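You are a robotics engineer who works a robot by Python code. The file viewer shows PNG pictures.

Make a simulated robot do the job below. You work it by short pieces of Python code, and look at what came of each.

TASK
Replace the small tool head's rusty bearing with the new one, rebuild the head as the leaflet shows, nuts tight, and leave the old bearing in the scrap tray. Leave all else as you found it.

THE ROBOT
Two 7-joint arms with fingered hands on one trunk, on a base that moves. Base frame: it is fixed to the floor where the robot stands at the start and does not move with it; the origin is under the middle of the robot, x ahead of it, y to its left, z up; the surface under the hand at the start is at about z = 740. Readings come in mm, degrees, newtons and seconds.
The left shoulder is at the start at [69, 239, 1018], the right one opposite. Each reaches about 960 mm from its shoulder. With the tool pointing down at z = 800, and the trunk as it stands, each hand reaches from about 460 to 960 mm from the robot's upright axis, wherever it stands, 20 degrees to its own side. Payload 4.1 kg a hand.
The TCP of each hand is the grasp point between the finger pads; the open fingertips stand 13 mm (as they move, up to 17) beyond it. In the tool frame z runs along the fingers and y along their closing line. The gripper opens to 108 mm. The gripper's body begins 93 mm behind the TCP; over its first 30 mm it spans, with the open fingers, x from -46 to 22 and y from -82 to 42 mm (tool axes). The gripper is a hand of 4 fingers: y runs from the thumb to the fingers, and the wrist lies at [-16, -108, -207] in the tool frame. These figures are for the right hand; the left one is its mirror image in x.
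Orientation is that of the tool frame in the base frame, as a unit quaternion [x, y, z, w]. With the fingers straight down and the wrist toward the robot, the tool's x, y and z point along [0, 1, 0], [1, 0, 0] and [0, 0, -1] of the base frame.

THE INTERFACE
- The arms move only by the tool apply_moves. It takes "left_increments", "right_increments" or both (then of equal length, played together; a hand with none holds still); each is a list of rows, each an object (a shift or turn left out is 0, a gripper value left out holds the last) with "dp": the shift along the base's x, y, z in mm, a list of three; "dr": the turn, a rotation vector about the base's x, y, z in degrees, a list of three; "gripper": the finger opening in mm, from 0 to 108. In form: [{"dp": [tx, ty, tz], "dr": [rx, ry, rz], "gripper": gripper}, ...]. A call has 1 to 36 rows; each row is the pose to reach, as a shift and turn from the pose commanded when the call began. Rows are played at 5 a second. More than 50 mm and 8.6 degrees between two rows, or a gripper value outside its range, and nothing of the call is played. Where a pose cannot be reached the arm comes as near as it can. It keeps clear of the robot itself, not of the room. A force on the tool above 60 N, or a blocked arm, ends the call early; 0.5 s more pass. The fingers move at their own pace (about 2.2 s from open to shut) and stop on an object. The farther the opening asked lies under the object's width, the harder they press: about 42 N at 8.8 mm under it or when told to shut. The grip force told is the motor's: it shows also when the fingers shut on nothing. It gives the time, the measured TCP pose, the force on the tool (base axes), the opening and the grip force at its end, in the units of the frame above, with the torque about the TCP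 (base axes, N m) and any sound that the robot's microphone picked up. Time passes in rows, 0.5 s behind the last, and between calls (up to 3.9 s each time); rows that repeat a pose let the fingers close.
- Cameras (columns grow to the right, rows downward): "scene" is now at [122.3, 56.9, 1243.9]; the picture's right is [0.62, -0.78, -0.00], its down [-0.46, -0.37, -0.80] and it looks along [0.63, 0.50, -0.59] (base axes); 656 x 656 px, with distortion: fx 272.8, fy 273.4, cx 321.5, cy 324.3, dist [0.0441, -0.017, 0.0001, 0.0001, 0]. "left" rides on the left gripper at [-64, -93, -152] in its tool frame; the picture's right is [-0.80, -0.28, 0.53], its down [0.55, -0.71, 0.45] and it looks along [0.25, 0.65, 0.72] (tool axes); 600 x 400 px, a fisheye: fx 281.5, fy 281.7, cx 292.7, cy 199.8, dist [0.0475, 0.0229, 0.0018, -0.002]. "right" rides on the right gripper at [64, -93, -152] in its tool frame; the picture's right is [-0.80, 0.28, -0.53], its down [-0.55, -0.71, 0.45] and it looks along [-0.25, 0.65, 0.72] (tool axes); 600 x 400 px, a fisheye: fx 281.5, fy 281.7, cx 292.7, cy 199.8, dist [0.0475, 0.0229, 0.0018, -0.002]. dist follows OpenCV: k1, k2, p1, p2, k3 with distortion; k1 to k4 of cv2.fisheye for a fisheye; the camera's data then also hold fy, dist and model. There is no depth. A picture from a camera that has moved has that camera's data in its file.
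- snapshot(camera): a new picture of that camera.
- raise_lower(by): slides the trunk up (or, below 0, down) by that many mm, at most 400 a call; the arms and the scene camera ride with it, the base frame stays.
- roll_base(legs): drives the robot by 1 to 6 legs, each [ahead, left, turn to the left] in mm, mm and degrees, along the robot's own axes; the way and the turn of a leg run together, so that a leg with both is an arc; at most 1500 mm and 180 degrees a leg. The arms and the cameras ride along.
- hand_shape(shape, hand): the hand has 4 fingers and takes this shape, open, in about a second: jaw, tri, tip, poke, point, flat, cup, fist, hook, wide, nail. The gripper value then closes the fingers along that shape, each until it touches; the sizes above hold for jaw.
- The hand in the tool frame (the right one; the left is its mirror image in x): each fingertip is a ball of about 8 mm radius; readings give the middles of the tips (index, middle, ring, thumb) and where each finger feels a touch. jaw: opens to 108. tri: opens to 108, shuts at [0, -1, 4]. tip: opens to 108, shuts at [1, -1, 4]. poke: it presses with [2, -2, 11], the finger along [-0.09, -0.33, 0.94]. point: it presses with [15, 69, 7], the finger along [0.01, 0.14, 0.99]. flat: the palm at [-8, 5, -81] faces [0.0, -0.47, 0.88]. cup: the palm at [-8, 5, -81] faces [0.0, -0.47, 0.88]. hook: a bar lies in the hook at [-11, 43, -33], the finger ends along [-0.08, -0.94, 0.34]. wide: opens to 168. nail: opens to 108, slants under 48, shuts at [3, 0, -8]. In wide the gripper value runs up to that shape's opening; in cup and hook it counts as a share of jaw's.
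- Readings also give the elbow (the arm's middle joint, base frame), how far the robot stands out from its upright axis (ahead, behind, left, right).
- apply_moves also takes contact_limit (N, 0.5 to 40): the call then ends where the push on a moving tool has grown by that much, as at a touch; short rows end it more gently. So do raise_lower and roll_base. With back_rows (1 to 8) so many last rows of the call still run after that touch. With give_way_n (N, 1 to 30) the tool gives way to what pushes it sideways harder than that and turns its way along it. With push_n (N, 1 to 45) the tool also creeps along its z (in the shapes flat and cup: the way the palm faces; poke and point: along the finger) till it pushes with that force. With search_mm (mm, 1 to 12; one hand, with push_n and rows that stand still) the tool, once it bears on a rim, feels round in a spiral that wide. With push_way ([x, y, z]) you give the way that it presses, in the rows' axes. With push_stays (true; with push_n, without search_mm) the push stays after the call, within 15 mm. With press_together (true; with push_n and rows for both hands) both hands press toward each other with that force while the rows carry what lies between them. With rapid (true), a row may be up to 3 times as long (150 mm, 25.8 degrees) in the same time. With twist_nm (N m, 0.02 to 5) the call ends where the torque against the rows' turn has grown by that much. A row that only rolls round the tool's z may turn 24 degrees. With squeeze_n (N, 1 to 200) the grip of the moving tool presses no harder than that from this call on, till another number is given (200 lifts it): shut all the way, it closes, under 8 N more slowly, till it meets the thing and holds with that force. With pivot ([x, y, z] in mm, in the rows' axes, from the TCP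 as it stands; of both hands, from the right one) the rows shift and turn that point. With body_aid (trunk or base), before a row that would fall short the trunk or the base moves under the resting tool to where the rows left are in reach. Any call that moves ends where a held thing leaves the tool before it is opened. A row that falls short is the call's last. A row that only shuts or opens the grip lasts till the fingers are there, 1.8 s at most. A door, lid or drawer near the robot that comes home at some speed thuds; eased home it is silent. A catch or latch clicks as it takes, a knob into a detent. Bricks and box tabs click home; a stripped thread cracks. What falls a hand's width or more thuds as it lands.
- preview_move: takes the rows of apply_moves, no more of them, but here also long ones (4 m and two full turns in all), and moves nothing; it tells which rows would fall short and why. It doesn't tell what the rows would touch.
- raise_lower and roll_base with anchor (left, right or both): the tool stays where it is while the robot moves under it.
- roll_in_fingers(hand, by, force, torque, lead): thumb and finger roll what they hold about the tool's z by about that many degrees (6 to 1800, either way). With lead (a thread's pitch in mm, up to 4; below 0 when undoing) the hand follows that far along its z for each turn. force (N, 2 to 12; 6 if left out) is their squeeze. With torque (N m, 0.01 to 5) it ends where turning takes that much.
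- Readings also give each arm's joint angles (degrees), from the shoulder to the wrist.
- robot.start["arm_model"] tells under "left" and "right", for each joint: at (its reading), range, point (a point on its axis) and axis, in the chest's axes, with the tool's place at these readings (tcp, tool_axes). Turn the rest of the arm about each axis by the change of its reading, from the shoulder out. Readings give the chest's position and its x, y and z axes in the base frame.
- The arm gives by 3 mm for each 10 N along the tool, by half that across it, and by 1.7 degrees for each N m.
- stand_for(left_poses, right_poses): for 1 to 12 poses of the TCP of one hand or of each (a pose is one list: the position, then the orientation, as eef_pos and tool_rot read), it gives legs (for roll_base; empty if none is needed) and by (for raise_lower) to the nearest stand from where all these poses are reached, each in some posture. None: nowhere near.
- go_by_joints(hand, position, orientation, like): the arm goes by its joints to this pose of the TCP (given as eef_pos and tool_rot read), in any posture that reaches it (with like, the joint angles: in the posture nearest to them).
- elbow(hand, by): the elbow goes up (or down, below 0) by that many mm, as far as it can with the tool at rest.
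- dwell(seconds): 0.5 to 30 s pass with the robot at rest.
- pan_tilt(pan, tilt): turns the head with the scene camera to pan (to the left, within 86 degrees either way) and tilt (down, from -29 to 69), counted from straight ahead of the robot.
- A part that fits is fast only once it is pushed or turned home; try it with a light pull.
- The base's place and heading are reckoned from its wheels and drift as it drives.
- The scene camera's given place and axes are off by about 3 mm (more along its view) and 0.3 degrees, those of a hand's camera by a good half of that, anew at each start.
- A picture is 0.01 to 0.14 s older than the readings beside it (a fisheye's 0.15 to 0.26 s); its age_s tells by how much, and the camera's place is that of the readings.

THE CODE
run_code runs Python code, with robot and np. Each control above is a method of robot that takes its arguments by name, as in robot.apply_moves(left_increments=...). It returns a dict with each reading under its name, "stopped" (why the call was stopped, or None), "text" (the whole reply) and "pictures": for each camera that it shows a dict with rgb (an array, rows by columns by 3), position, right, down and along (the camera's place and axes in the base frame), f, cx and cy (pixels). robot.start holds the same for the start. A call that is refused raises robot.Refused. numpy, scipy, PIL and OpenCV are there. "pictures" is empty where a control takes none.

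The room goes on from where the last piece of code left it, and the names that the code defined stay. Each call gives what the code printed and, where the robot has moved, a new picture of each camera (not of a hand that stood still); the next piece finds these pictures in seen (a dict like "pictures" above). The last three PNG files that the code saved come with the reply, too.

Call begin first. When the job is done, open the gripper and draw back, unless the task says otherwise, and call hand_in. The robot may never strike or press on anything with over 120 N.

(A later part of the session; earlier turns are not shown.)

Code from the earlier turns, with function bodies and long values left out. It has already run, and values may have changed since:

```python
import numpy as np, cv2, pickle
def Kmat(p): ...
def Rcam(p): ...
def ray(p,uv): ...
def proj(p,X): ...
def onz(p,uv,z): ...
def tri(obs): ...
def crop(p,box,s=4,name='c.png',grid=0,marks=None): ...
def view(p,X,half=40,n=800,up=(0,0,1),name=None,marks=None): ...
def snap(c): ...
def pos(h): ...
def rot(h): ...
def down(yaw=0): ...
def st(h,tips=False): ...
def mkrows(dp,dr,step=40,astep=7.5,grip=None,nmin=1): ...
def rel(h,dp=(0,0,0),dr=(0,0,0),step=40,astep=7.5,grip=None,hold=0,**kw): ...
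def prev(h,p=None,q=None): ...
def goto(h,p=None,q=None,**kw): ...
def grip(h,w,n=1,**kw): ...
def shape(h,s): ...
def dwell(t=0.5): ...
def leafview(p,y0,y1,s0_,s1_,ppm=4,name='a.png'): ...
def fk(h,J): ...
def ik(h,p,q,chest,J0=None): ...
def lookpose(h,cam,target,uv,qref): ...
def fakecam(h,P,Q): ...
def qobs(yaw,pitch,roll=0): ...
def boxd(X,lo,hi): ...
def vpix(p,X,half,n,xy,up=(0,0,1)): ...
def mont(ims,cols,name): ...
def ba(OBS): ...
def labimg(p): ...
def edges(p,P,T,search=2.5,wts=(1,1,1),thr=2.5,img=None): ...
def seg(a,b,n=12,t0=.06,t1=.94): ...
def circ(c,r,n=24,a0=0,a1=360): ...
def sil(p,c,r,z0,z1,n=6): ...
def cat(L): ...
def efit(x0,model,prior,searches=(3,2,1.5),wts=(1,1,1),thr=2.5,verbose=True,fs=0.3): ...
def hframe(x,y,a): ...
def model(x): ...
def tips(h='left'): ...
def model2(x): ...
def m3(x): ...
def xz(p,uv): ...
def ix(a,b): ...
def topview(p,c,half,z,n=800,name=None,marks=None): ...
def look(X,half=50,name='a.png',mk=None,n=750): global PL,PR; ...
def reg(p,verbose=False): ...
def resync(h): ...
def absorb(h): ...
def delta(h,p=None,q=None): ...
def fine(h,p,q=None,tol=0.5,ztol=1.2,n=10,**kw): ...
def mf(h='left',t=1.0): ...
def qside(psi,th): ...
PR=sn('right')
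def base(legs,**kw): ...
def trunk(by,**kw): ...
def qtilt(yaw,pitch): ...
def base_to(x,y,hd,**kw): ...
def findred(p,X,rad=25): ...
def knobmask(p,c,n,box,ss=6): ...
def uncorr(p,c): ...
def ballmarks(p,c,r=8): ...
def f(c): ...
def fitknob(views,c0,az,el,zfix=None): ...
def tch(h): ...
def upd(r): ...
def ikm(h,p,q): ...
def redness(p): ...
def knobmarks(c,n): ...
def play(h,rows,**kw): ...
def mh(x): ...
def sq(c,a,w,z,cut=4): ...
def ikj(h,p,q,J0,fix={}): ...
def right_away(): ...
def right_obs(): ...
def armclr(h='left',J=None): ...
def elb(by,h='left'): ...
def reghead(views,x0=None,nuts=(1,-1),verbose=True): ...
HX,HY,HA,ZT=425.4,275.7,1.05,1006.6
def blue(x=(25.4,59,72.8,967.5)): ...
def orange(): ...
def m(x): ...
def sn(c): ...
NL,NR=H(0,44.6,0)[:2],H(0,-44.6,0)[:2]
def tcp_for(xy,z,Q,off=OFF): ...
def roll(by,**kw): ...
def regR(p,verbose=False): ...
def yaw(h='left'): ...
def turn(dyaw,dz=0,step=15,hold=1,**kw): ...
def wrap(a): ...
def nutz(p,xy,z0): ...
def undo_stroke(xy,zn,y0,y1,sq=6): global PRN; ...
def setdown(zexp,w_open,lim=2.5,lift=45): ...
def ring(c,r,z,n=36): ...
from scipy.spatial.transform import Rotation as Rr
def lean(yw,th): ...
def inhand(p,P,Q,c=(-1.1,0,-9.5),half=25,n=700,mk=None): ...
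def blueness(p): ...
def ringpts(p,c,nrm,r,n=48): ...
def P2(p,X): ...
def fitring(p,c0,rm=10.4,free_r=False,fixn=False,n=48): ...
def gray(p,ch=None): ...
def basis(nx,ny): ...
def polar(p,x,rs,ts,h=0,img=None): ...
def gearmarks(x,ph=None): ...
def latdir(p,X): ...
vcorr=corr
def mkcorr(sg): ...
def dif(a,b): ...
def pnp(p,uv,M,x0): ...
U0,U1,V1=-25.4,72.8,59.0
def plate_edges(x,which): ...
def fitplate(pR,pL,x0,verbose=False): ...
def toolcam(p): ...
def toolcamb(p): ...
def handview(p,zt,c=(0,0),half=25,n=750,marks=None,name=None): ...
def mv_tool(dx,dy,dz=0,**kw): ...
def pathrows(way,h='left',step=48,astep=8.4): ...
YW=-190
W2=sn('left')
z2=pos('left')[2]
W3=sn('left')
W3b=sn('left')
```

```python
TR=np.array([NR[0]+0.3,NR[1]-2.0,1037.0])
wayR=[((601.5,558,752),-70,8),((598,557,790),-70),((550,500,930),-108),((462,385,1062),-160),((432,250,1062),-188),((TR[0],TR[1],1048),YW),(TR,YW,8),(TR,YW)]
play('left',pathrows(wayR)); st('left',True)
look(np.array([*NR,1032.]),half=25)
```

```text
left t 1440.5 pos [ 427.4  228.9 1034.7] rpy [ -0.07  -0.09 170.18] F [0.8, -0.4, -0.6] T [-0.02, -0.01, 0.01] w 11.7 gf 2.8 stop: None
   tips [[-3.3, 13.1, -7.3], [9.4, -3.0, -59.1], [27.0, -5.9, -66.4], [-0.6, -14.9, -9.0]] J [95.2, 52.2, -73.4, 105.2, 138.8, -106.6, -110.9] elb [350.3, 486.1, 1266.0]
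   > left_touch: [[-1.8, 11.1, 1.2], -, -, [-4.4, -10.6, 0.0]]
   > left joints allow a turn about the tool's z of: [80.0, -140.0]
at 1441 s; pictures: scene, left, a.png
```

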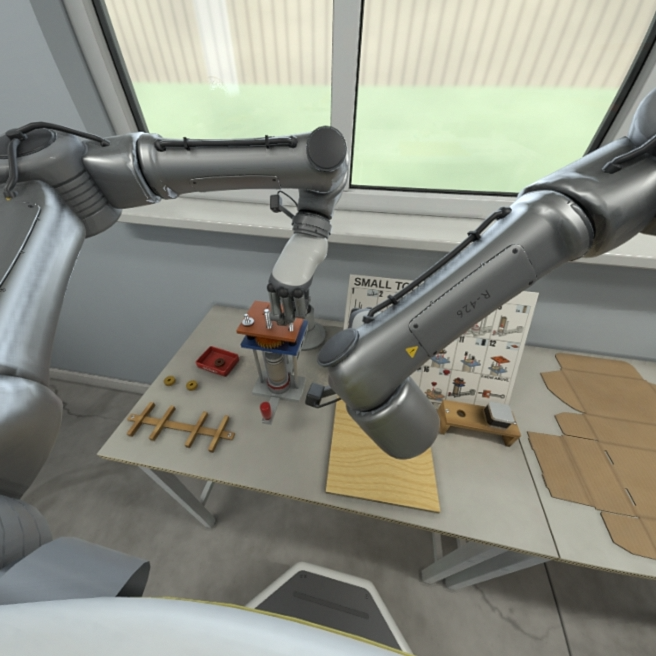

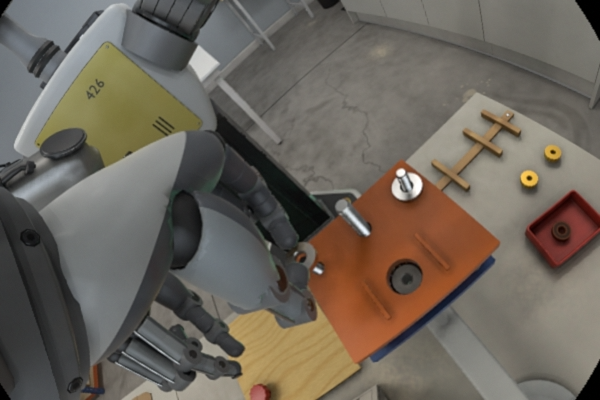

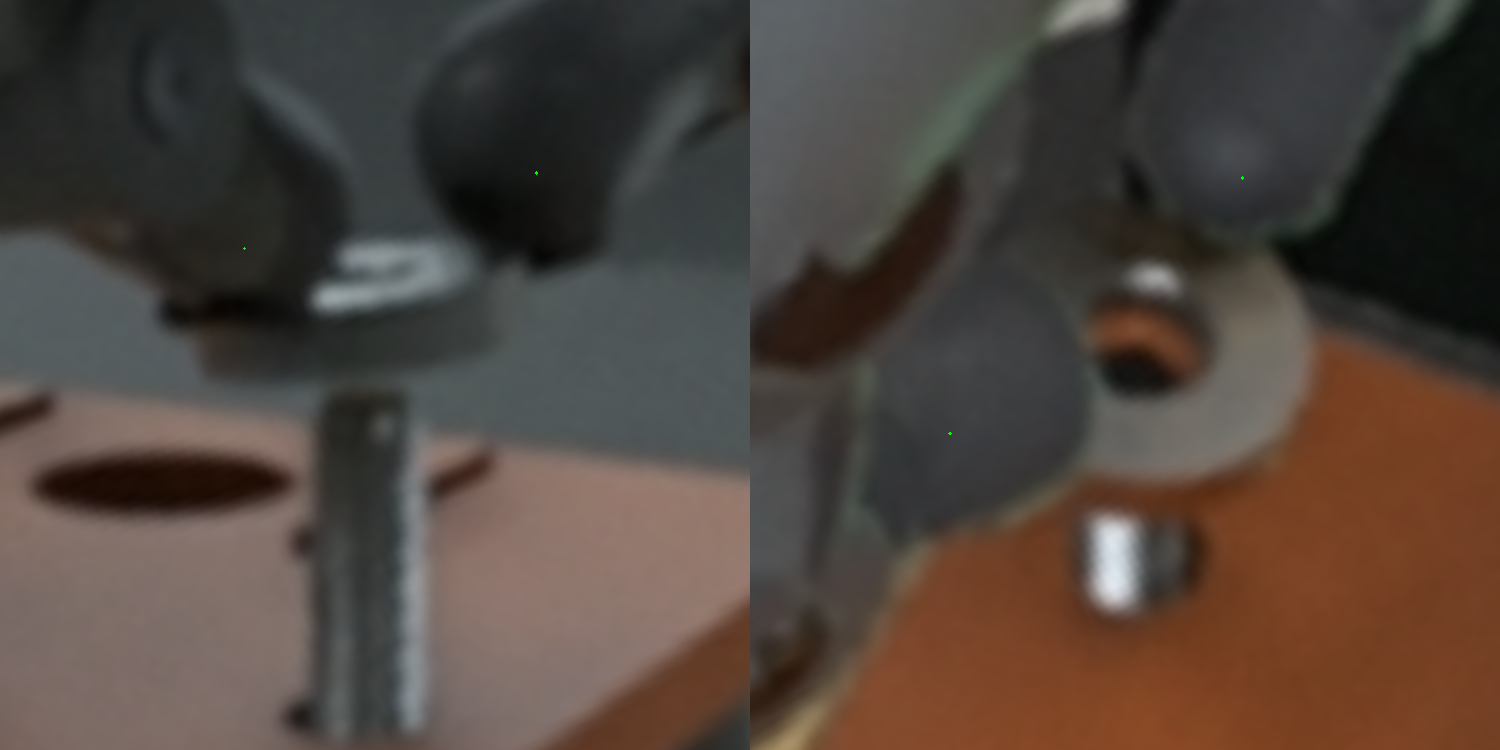

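```python
d=vcorr(-0.9,0.6,NR); print(d)
play('left',[{'dp':[d[0],d[1],-z]} for z in (0.5,2,4,7,11,16,21,24)],contact_limit=4); st('left',True)
look(np.array([*NR,1018.]),half=30,name='b.png')
```

```text
[5.1  1.75]
left t 1442.1 pos [ 431.7  229.7 1032.3] rpy [ -0.07  -0.09 170.18] F [-1.1, -0.4, 1.7] T [0.02, 0.0, -0.02] w 12.2 gf 3.4 stop: stopped in row 5 (left hand): the force on the tool changed by as much as was asked; the commanded pose now lies on the row's line, as far along as the tool got
   tips [[-3.2, 13.4, -8.0], [9.4, -3.0, -59.1], [27.0, -5.9, -66.4], [-1.6, -16.1, -8.8]] J [94.8, 51.8, -73.2, 104.3, 138.2, -107.1, -111.4] elb [352.9, 489.1, 1262.4]
   > left_touch: [[-3.8, 9.9, 0.5], -, -, [-1.8, -11.1, -0.1]]
   > left joints allow a turn about the tool's z of: [70.0, -150.0]
   > stopped in row 5 (left hand): the force on the tool changed by as much as was asked; the commanded pose now lies on the row's line, as far along as the tool got
at 1442 s; pictures: scene, left, b.png
```

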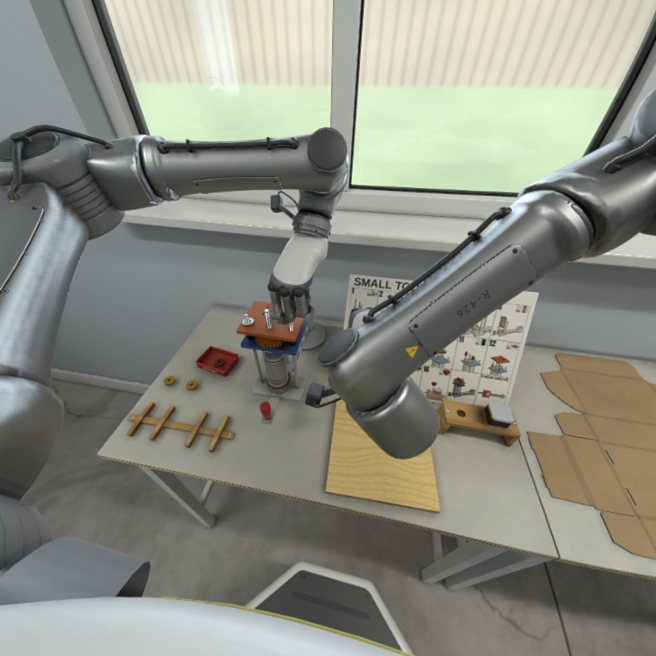

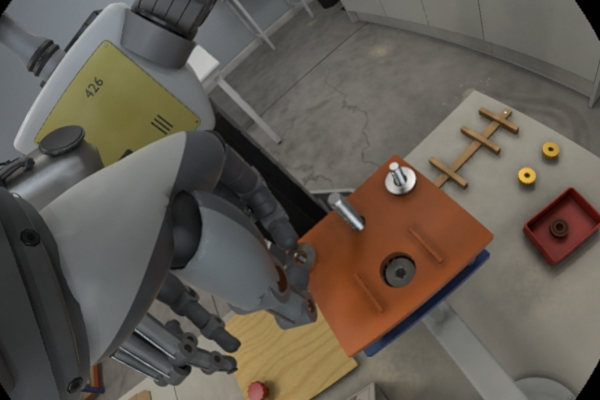

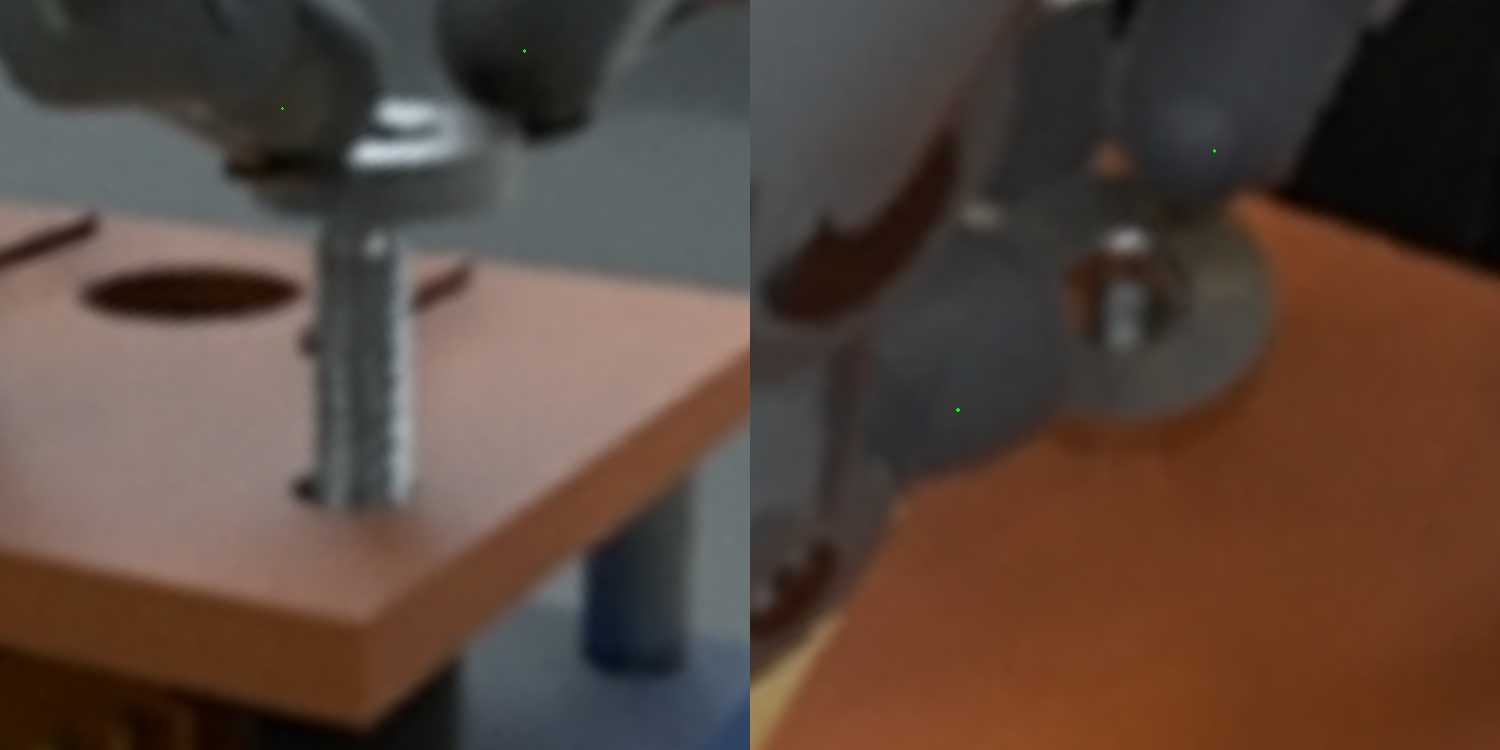

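```python
d=np.array([-3.9,-0.3])
play('left',[{'dp':[d[0]/2,d[1]/2,1.2]},{'dp':[d[0],d[1],1.0]}]+[{'dp':[d[0],d[1],-z]} for z in (0.5,2.5,5,9,13,17,20.5)],contact_limit=5); st('left',True)
look(np.array([*NR,1018.]),half=30,name='b.png')
```

```text
left t 1443.7 pos [ 429.1  231.1 1032.3] rpy [ -0.07  -0.09 170.18] F [0.7, 0.6, 1.1] T [0.0, 0.0, -0.01] w 14.2 gf 2.4 stop: stopped in row 6 (left hand): the force on the tool changed by as much as was asked; the commanded pose now lies on the row's line, as far along as the tool got
   tips [[-1.8, 13.2, -7.0], [8.7, -3.1, -57.6], [27.0, -5.9, -66.4], [-0.9, -16.5, -9.1]] J [94.6, 52.1, -72.9, 105.0, 138.4, -106.8, -110.9] elb [351.5, 487.6, 1260.3]
   > left_touch: [[-2.7, 9.2, -0.3], -, -, [-1.1, -11.4, -1.9]]
   > left joints allow a turn about the tool's z of: [80.0, -140.0]
   > stopped in row 6 (left hand): the force on the tool changed by as much as was asked; the commanded pose now lies on the row's line, as far along as the tool got
at 1444 s; pictures: scene, left, b.png
```

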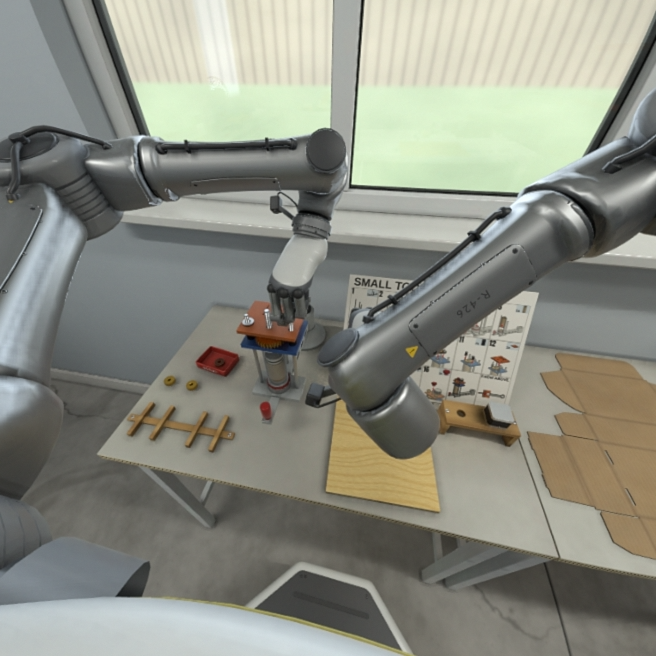

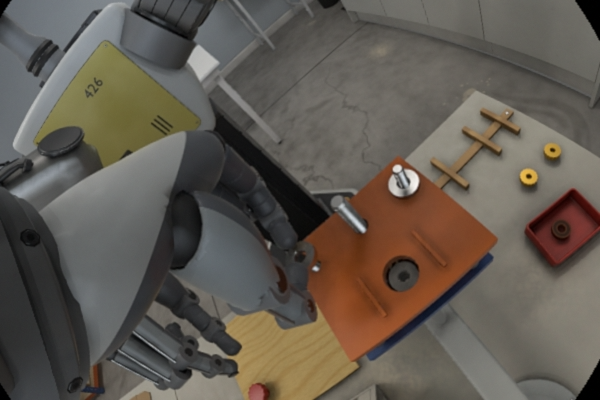

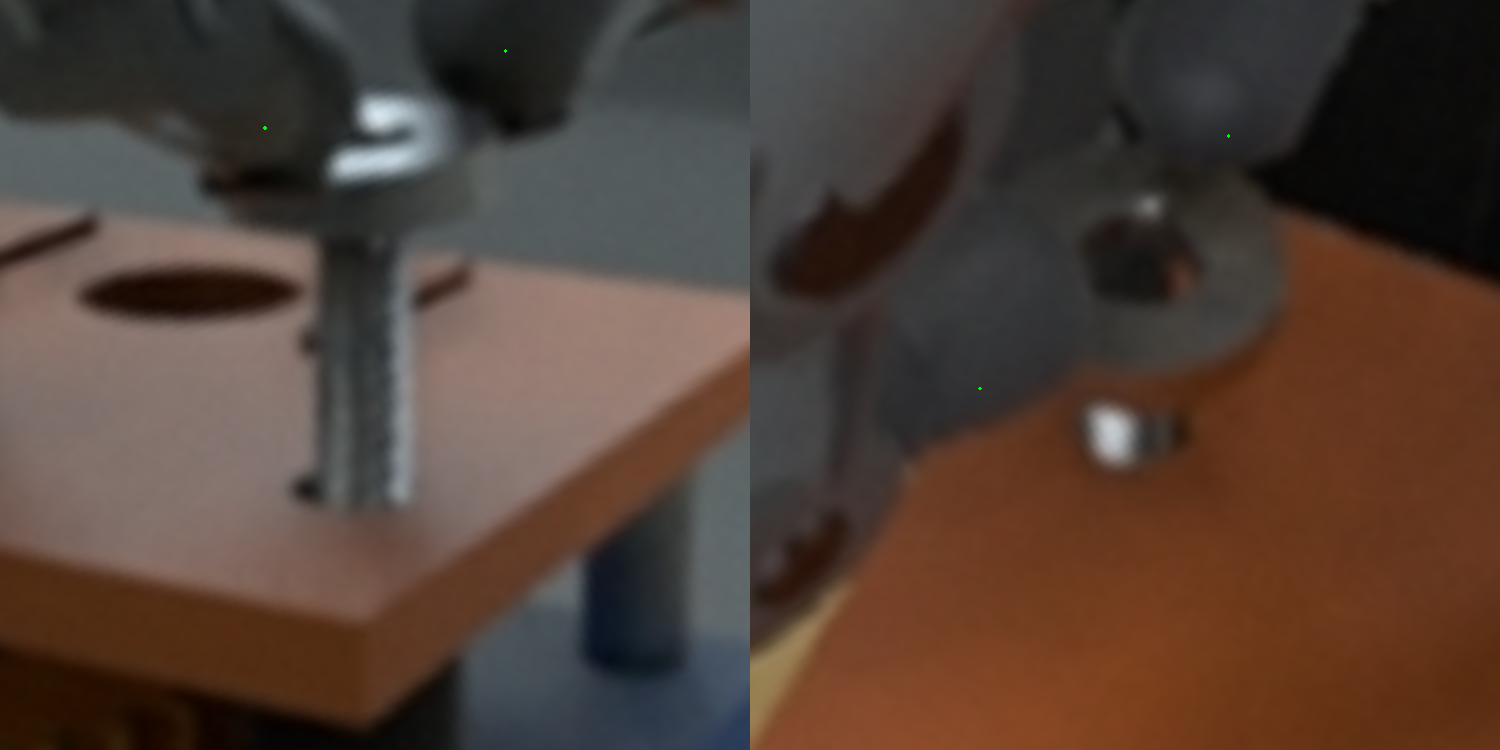

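```python
def plate_edgesL2(x):
    R_=Rr.from_euler('z',x[3],degrees=True); c=np.array(x[:3]); W=lambda u,v,z: c+R_.apply([u,v,z])
    L=[seg(W(U0,V1,0),W(U1,V1,0),14),seg(W(U0,V1,0),W(U0,-35,0),14),seg(W(U1,V1,-8),W(U1,-V1,-8),14),seg(W(U1,-V1,0),W(15,-V1,0),8)]
    P,T=circ(np.array([45.5,0,0.]),12,20,0,360); L.append((c+R_.apply(P),R_.apply(T)))
    return cat(L)
labimg(PL)
xp,sd=efit([HX,HY,1006.6,1.0],lambda x:[(PL,*plate_edgesL2(x))],(3,3,3,1),searches=(5,3,1.5)); print(xp,sd)
SR=xp[:3]+Rr.from_euler('z',xp[3],degrees=True).apply([0,-44.6,0]); print('stud in this picture',SR)
zt=xp[2]+24
mk=ring(SR,4,zt,16)+ring(SR,4,xp[2],16)
a=topview(PL,SR[:2],18,zt+6.5,n=750,marks=ring(SR,11,zt+6.5)+ring(SR,4.6,zt+6.5,16))
b=view(PL,np.array([SR[0],SR[1],zt]),half=20,n=750,marks=mk)
mont([a,b],2,'a.png')
q=regR(PR); view(q,np.array([*NR,1030.]),half=18,n=750,marks=ring(NR,4,1030,16)+ring(NR,11,1032.5)+ring(NR,11,1036.5),name='b.png')
```

```text
n/med res [(67, 0.18)]
[ 424.37  275.65 1008.66    0.59] [0.13 0.12 0.22 0.15]
stud in this picture [ 424.83  231.06 1008.66]
at 1444 s; pictures: a.png, b.png
```

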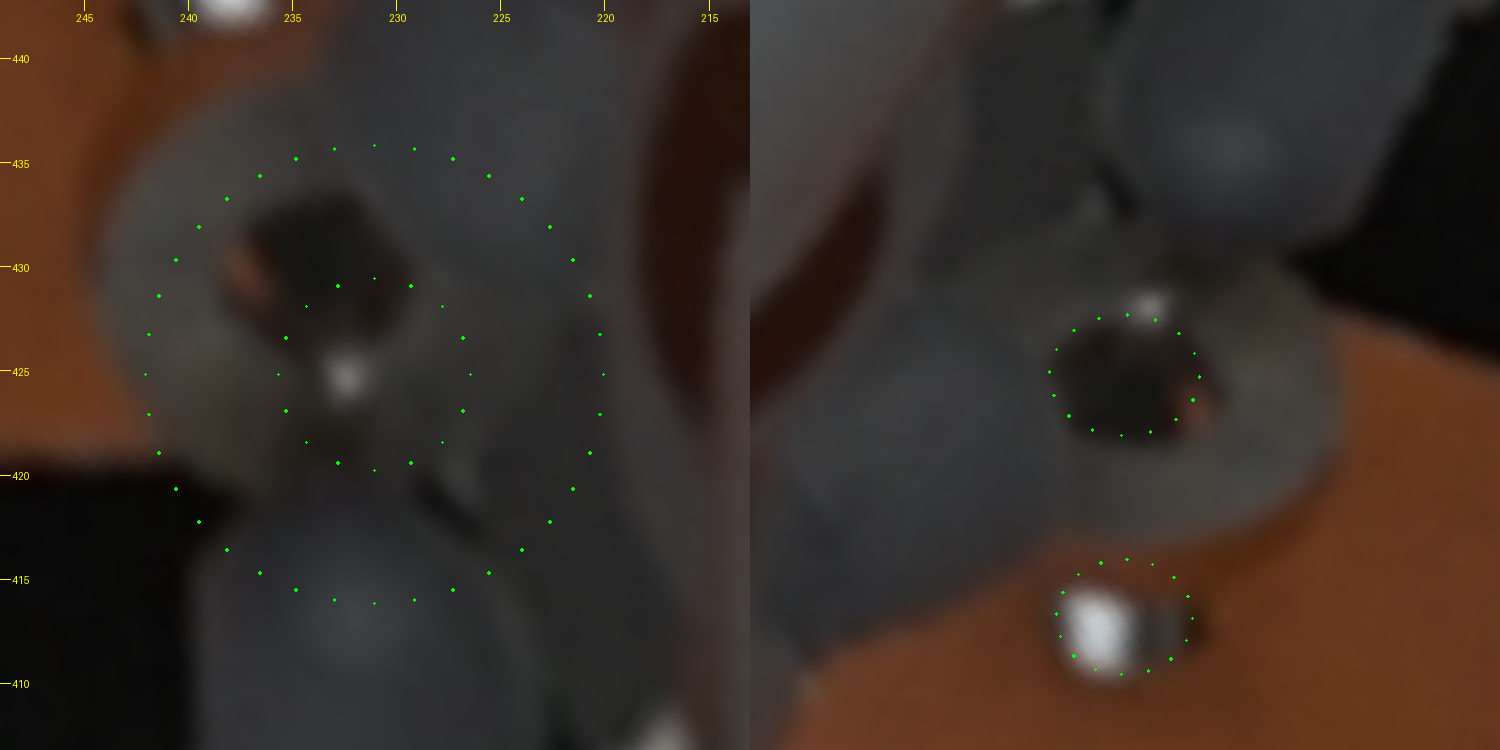

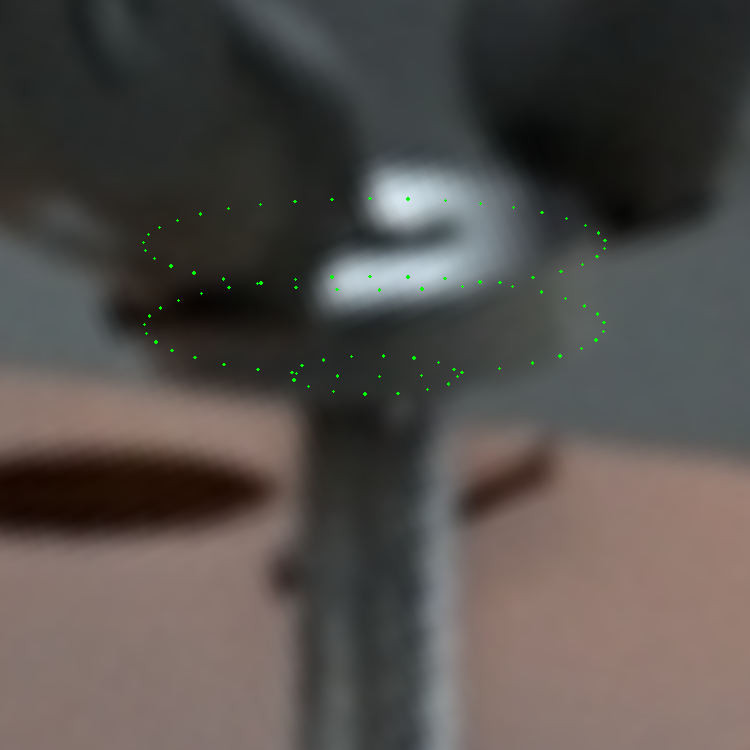

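```python
play('left',[{'dp':[-2.5,-1.8,0.8]},{'dp':[-4.1,-2.9,0.5]},{'dp':[-4.1,-2.9,0.5]}]); st('left',True)
def measR(ztop=1036.5,r=11):
    global PR,PL,SR,xp
    PR=sn('right'); PL=sn('left'); labimg(PL)
    xp,sd=efit([HX,HY,1007.5,0.6],lambda x:[(PL,*plate_edgesL2(x))],(3,3,3,1),searches=(5,3,1.5)); print(xp)
    SR=xp[:3]+Rr.from_euler('z',xp[3],degrees=True).apply([0,-44.6,0]); print('stud',SR)
    z=xp[2]+ztop-1006
    a=topview(PL,SR[:2],18,z,n=750,marks=ring(SR,r,z)+ring(SR,4.6,z,16))
    b=view(regR(PR),np.array([*NR,1030.]),half=18,n=750,marks=ring(NR,4,1030,16)+ring(NR,r,ztop-4)+ring(NR,r,ztop))
    mont([a,b],2,'a.png')
measR()
```

```text
left t 1444.9 pos [ 423.5  227.6 1032.2] rpy [ -0.07  -0.09 170.18] F [-0.5, -0.1, -0.6] T [0.03, -0.03, 0.02] w 14.1 gf 2.9 stop: None
   tips [[-2.3, 14.2, -7.3], [8.7, -3.1, -57.6], [27.0, -5.9, -66.4], [-0.9, -16.5, -9.1]] J [94.6, 52.1, -72.8, 105.9, 138.5, -106.3, -110.2] elb [351.5, 487.6, 1260.3]
   > left_touch: [[-2.1, 11.1, 0.6], -, -, [-1.5, -9.5, -0.5]]
   > left joints allow a turn about the tool's z of: [80.0, -140.0]
n/med res [(68, 0.17)]
[ 424.39  276.35 1006.99    0.67]
stud [ 424.91  231.75 1006.99]
at 1445 s; pictures: scene, left, a.png
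```

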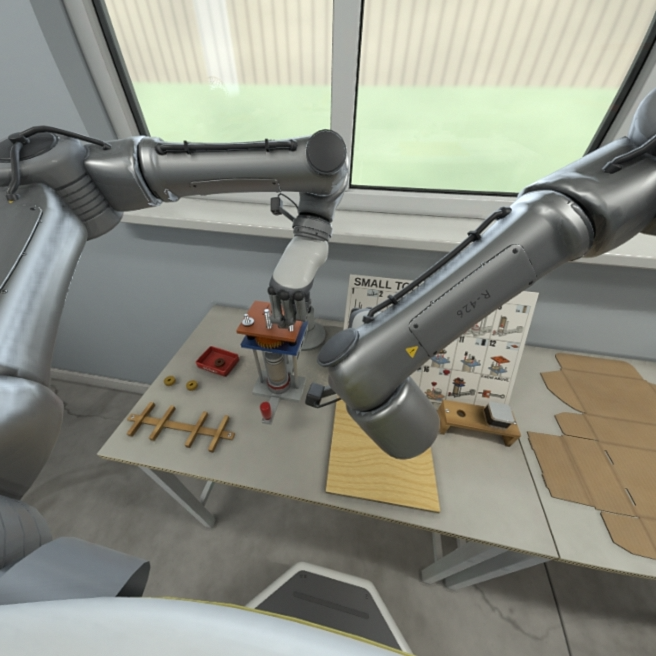

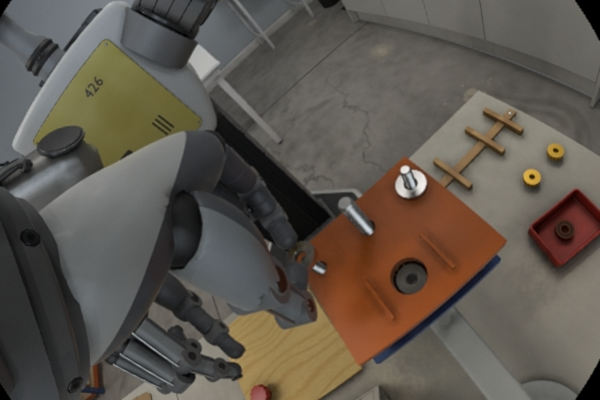

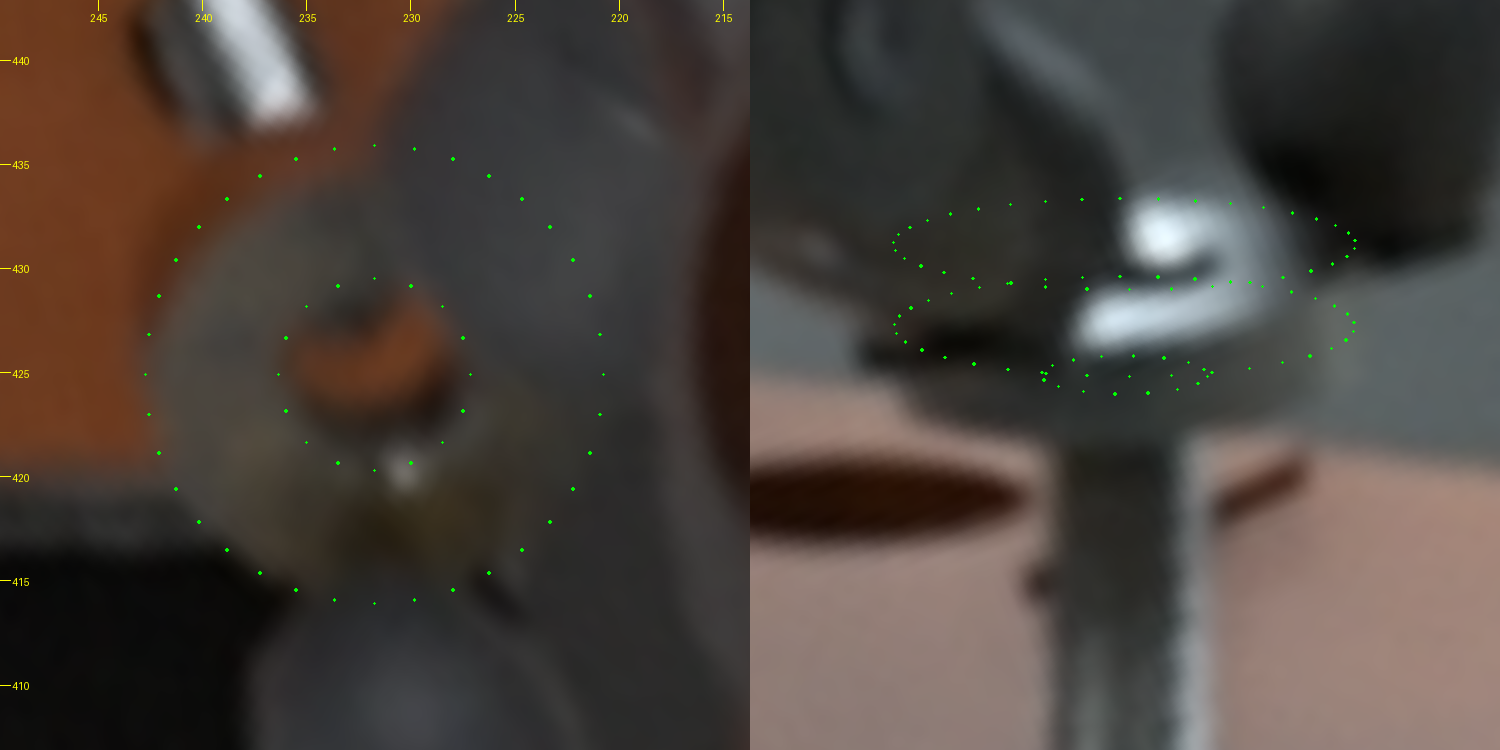

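```python
d=np.array([1.5,0.3])
play('left',[{'dp':[d[0],d[1],-z]} for z in (0,1,2.5,4.5,7,10,14,18,21)],contact_limit=5); st('left',True)
look(np.array([*NR,1018.]),half=30,name='b.png')
```

```text
left t 1447.0 pos [ 424.   226.8 1011.2] rpy [ -0.07  -0.09 170.18] F [-0.9, -1.4, 0.1] T [-0.03, 0.0, 0.02] w 12.5 gf 2.8 stop: None
   tips [[-2.1, 12.6, -8.1], [8.7, -3.1, -57.6], [27.0, -5.9, -66.4], [-0.9, -16.5, -9.1]] J [92.5, 51.6, -73.2, 106.5, 136.3, -105.2, -110.6] elb [352.2, 485.9, 1249.2]
   > left_touch: [[-2.5, 9.8, -0.2], -, -, [-2.5, -10.9, -0.8]]
   > left joints allow a turn about the tool's z of: [80.0, -140.0]
at 1447 s; pictures: scene, left, b.png
```

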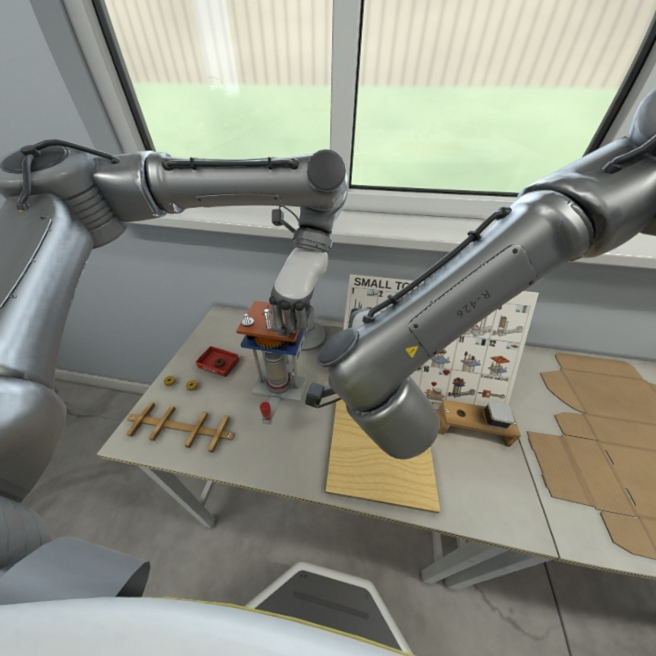

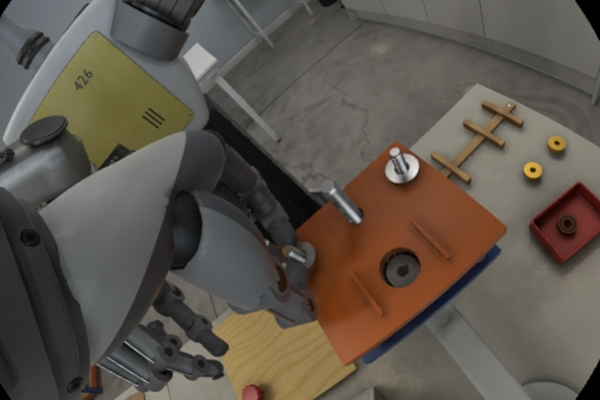

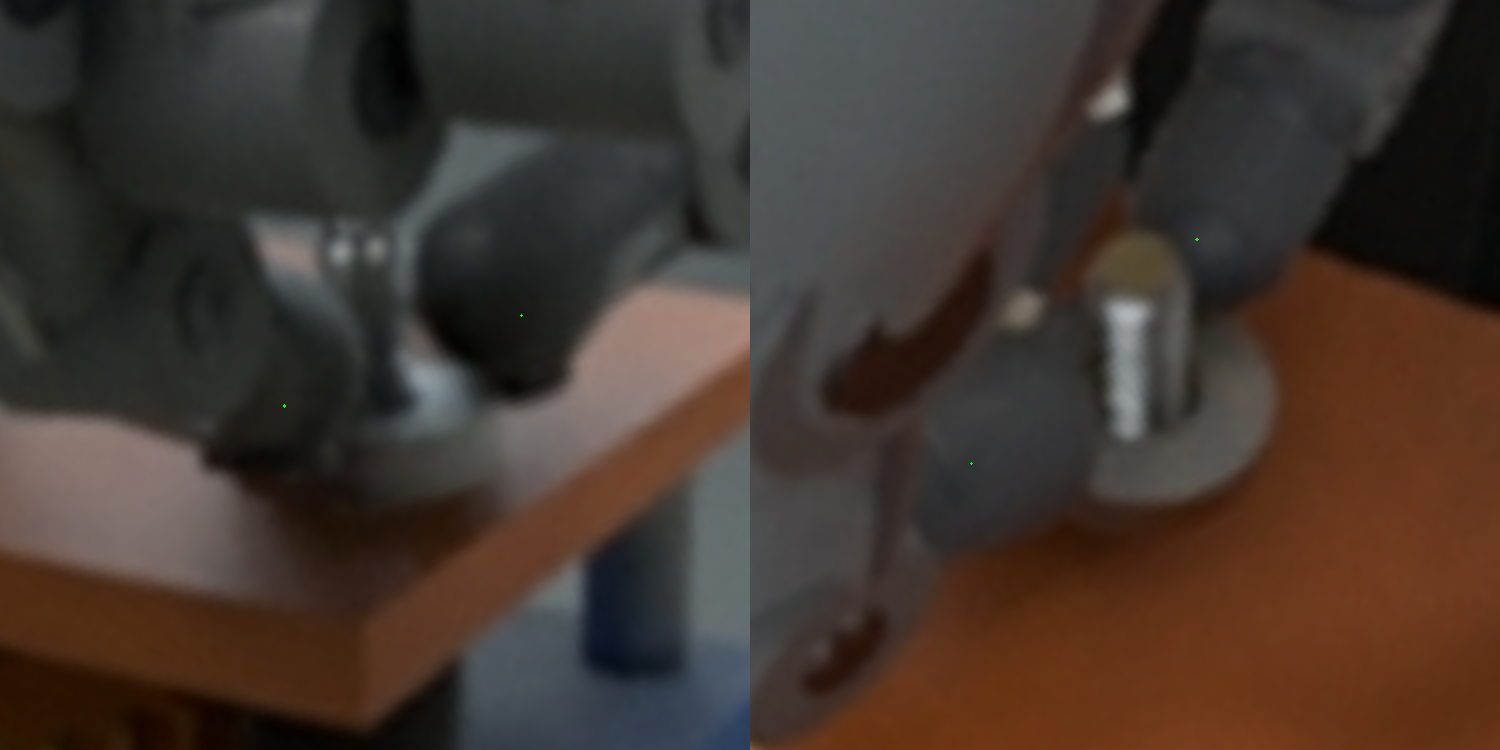

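```python
play('left',[{'dp':[0,0,-1],'gripper':22},{'dp':[0,0,0],'gripper':32},{'dp':[0,0,1],'gripper':32}]); st('left')
rel('left',(0,0,60),step=12); st('left')
look(np.array([HX,HY,1015.]),half=65,name='b.png')
goto('left',np.array([440,430,1085.]),down(-130))
shape('left','tip'); grip('left',42,n=3)
goto('left',np.array([420,525,930.]),down(-90))
print(prev('left',np.array([419.5,525,754.]),down(-90)))
goto('left',np.array([419.5,525,790.]),down(-90))
goto('left',np.array([419.5,525,772.]),down(-90),step=10); dwell(0.5); st('left',True)
W1=sn('left')
handview(W1,pos('left')[2]-755.5,half=30,marks=ring((0.4,-0.8),14,0)+[(0.4,-0.8)],name='a.png')
```

```text
left t 1449.2 pos [ 424.   227.3 1011.7] rpy [ -0.07  -0.09 170.18] F [-0.3, 0.2, -0.4] T [-0.01, 0.01, 0.0] w 32.2 gf 0.0 stop: None
   > left joints allow a turn about the tool's z of: [80.0, -140.0]
left t 1450.6 pos [ 425.   226.7 1072.5] rpy [ -0.01   0.16 170.18] F [-0.8, -0.1, 0.2] T [0.05, -0.03, 0.0] w 32.2 gf 0.0 stop: None
   > left joints allow a turn about the tool's z of: [70.0, -150.0]
every row is in reach
left fingertips at the last pose, as now bent (base frame): [[420.0, 498.0, 750.0], [429.0, 529.0, 805.0], [446.0, 533.0, 814.0], [422.0, 555.0, 751.0]]
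left t 1460.6 pos [419.2 525.6 773.3] rpy [  0.23  -0.23 -90.12] F [0.4, 0.1, 0.5] T [-0.02, 0.0, 0.04] w 42.0 gf 0.0 stop: None
   tips [[-0.3, 27.9, 4.2], [9.9, -3.6, -51.6], [27.2, -7.8, -59.9], [1.9, -28.7, 3.3]] J [63.0, 86.6, -90.4, 99.0, 138.1, -50.3, -92.8] elb [166.5, 671.5, 1194.2]
   > left_mean force: [-0.14, 0.47, 0.16]
   > right_mean force: [0.27, -0.31, 0.01]
at 1461 s; pictures: scene, left, b.png, a.png
```

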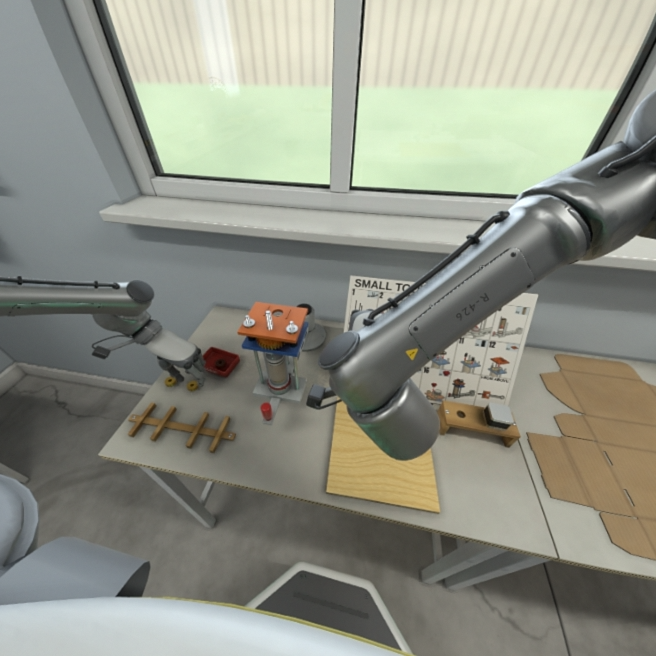

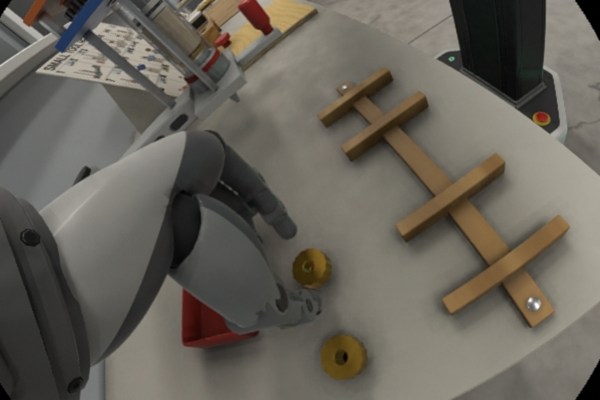

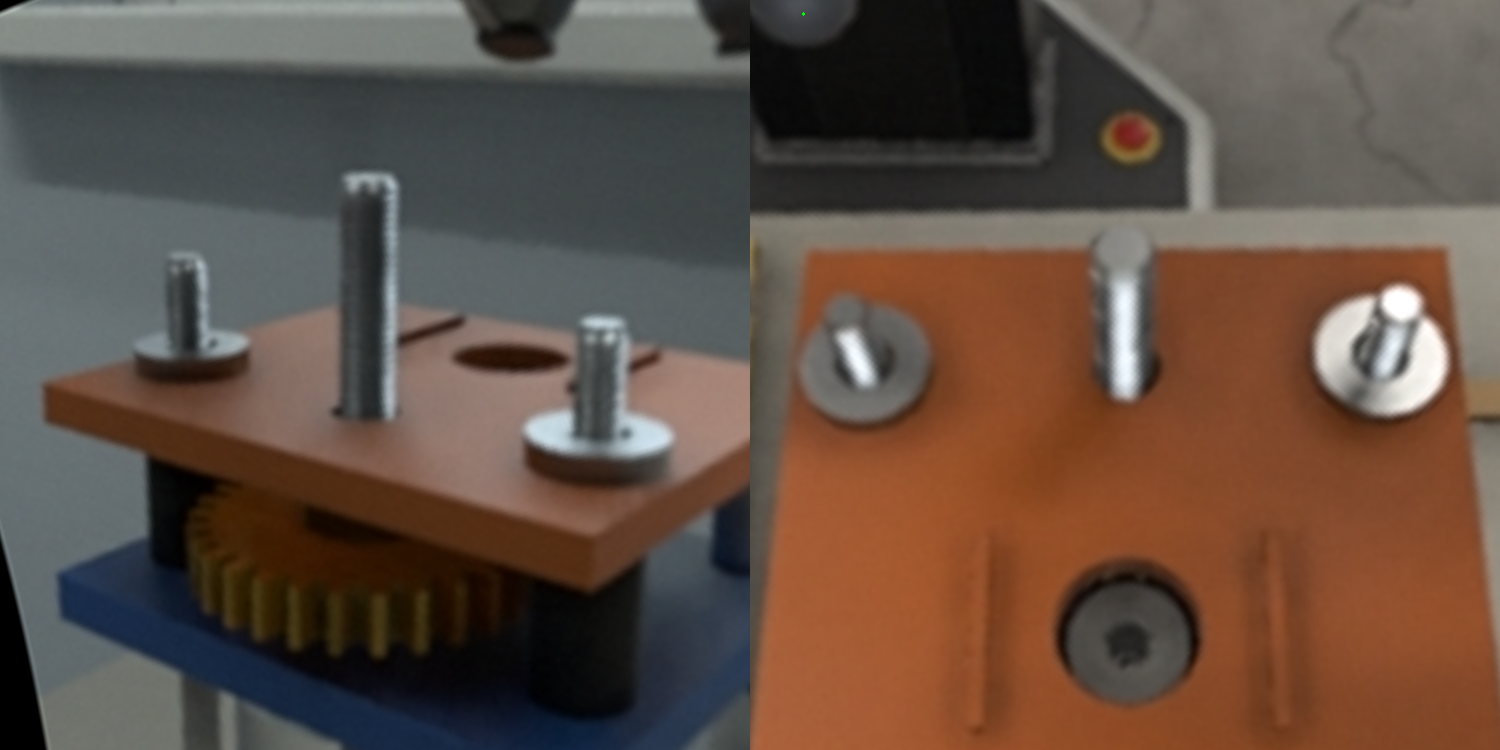

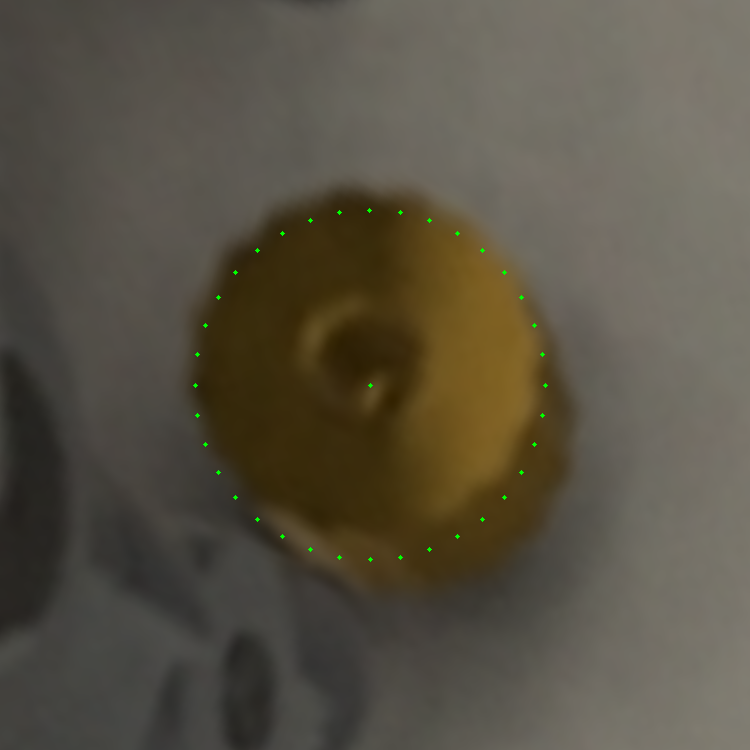

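```python
NXY=(pos('left')+rot('left').apply([0.7,1.2,0]))[:2]; print(NXY)
QN=down(-62)
goto('left',tcp_for(NXY,768,QN),QN)
goto('left',tcp_for(NXY,750.2,QN),QN,contact_limit=3,step=6); dwell(0.5); st('left',True)
W2=sn('left')
handview(W2,pos('left')[2]-755.5,half=30,marks=ring((0.4,-0.8),14,0)+[(0.4,-0.8)],name='a.png')
```

```text
[419.9 524.4]
left t 1463.8 pos [420.6 524.  753.1] rpy [ -0.03  -0.11 -62.34] F [0.1, 0.2, 0.8] T [-0.02, 0.0, 0.01] w 44.1 gf 0.0 stop: None
   tips [[-0.3, 27.9, 4.2], [9.9, -3.6, -51.6], [27.2, -7.8, -59.9], [2.2, -29.4, 1.7]] J [64.0, 90.5, -98.0, 108.0, 133.3, -25.7, -68.5] elb [143.8, 678.9, 1203.8]
   > left_mean force: [-0.17, 0.24, 0.76]
   > left_touch: [[-3.5, 29.6, 12.4], -, -, -]
   > right_mean force: [-0.21, 0.15, -0.05]
at 1464 s; pictures: scene, left, a.png
```

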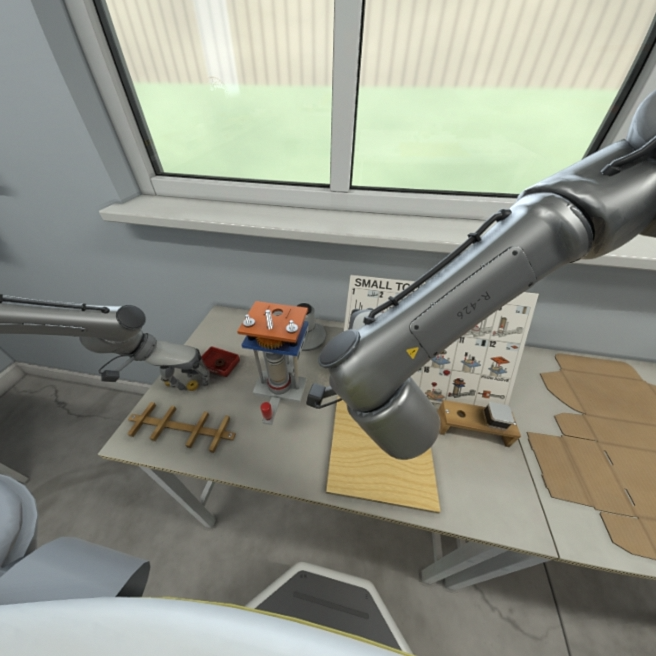

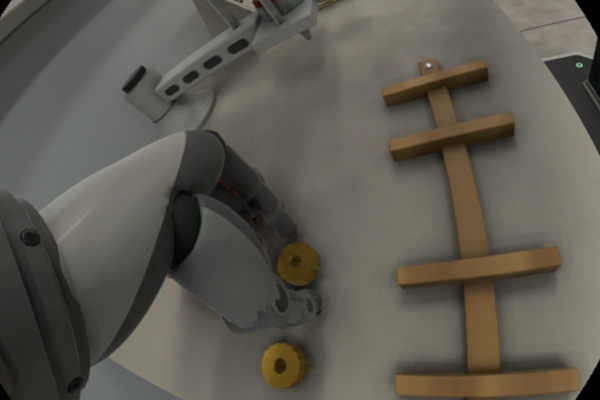

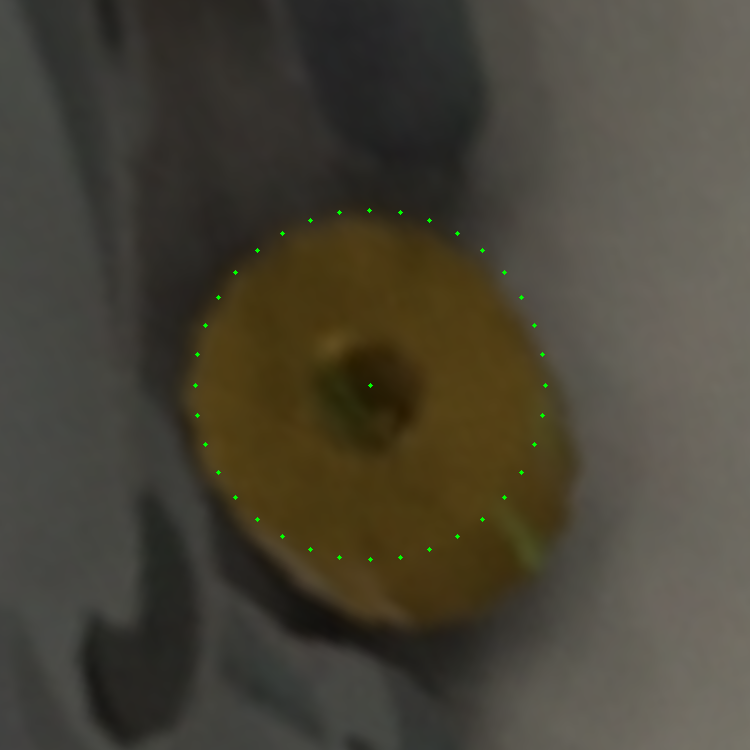

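```python
rel('left',(0,0,1.3)); 
grip('left',32,n=1); grip('left',0,n=3,squeeze_n=5); st('left',True)
W3=sn('left')
play('left',[{'dp':[0,0,z]} for z in (5,12,20,20,20)]); st('left',True)
W4=sn('left')
mont([handview(p,-1.5,half=30,marks=ring((0.4,-0.8),14,0)+[(0.4,-0.8)]) for p in (W3,W4)],2,'a.png')
```

```text
left t 1466.7 pos [421.  524.  753.9] rpy [ -0.03  -0.11 -62.23] F [0.3, -0.7, 0.5] T [0.0, 0.02, 0.01] w 22.7 gf 5.6 stop: None
   tips [[0.9, 19.5, 4.1], [9.3, -3.9, -58.0], [27.5, -6.9, -67.6], [1.4, -20.8, 3.6]] J [64.1, 90.6, -97.9, 108.0, 133.3, -25.9, -68.4] elb [144.4, 677.7, 1204.5]
   > left_mean force: [-0.21, -0.05, 0.22]
   > left_touch: [[0.4, 13.8, 4.1], -, -, [0.0, -12.5, 3.0]]
   > right_mean force: [0.05, 0.01, -0.02]
   > left joints allow a turn about the tool's z of: [170.0, -10.0]
left t 1467.9 pos [419.4 523.3 774.3] rpy [ -0.03  -0.11 -62.34] F [-0.7, -0.1, -0.4] T [0.03, 0.02, 0.02] w 22.7 gf 4.9 stop: None
   tips [[0.9, 19.5, 4.1], [9.1, -3.0, -60.8], [27.2, -5.8, -68.8], [1.4, -20.8, 3.6]] J [66.0, 92.6, -97.6, 110.0, 131.8, -27.4, -65.7] elb [134.3, 679.0, 1216.3]
   > left_mean force: [-0.62, -0.51, -0.34]
   > left_touch: [[1.3, 13.7, 4.2], -, -, [0.1, -13.5, 3.0]]
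   > right_mean force: [-0.14, 0.05, 0.04]
   > left joints allow a turn about the tool's z of: [170.0, -10.0]
at 1468 s; pictures: scene, left, a.png
```

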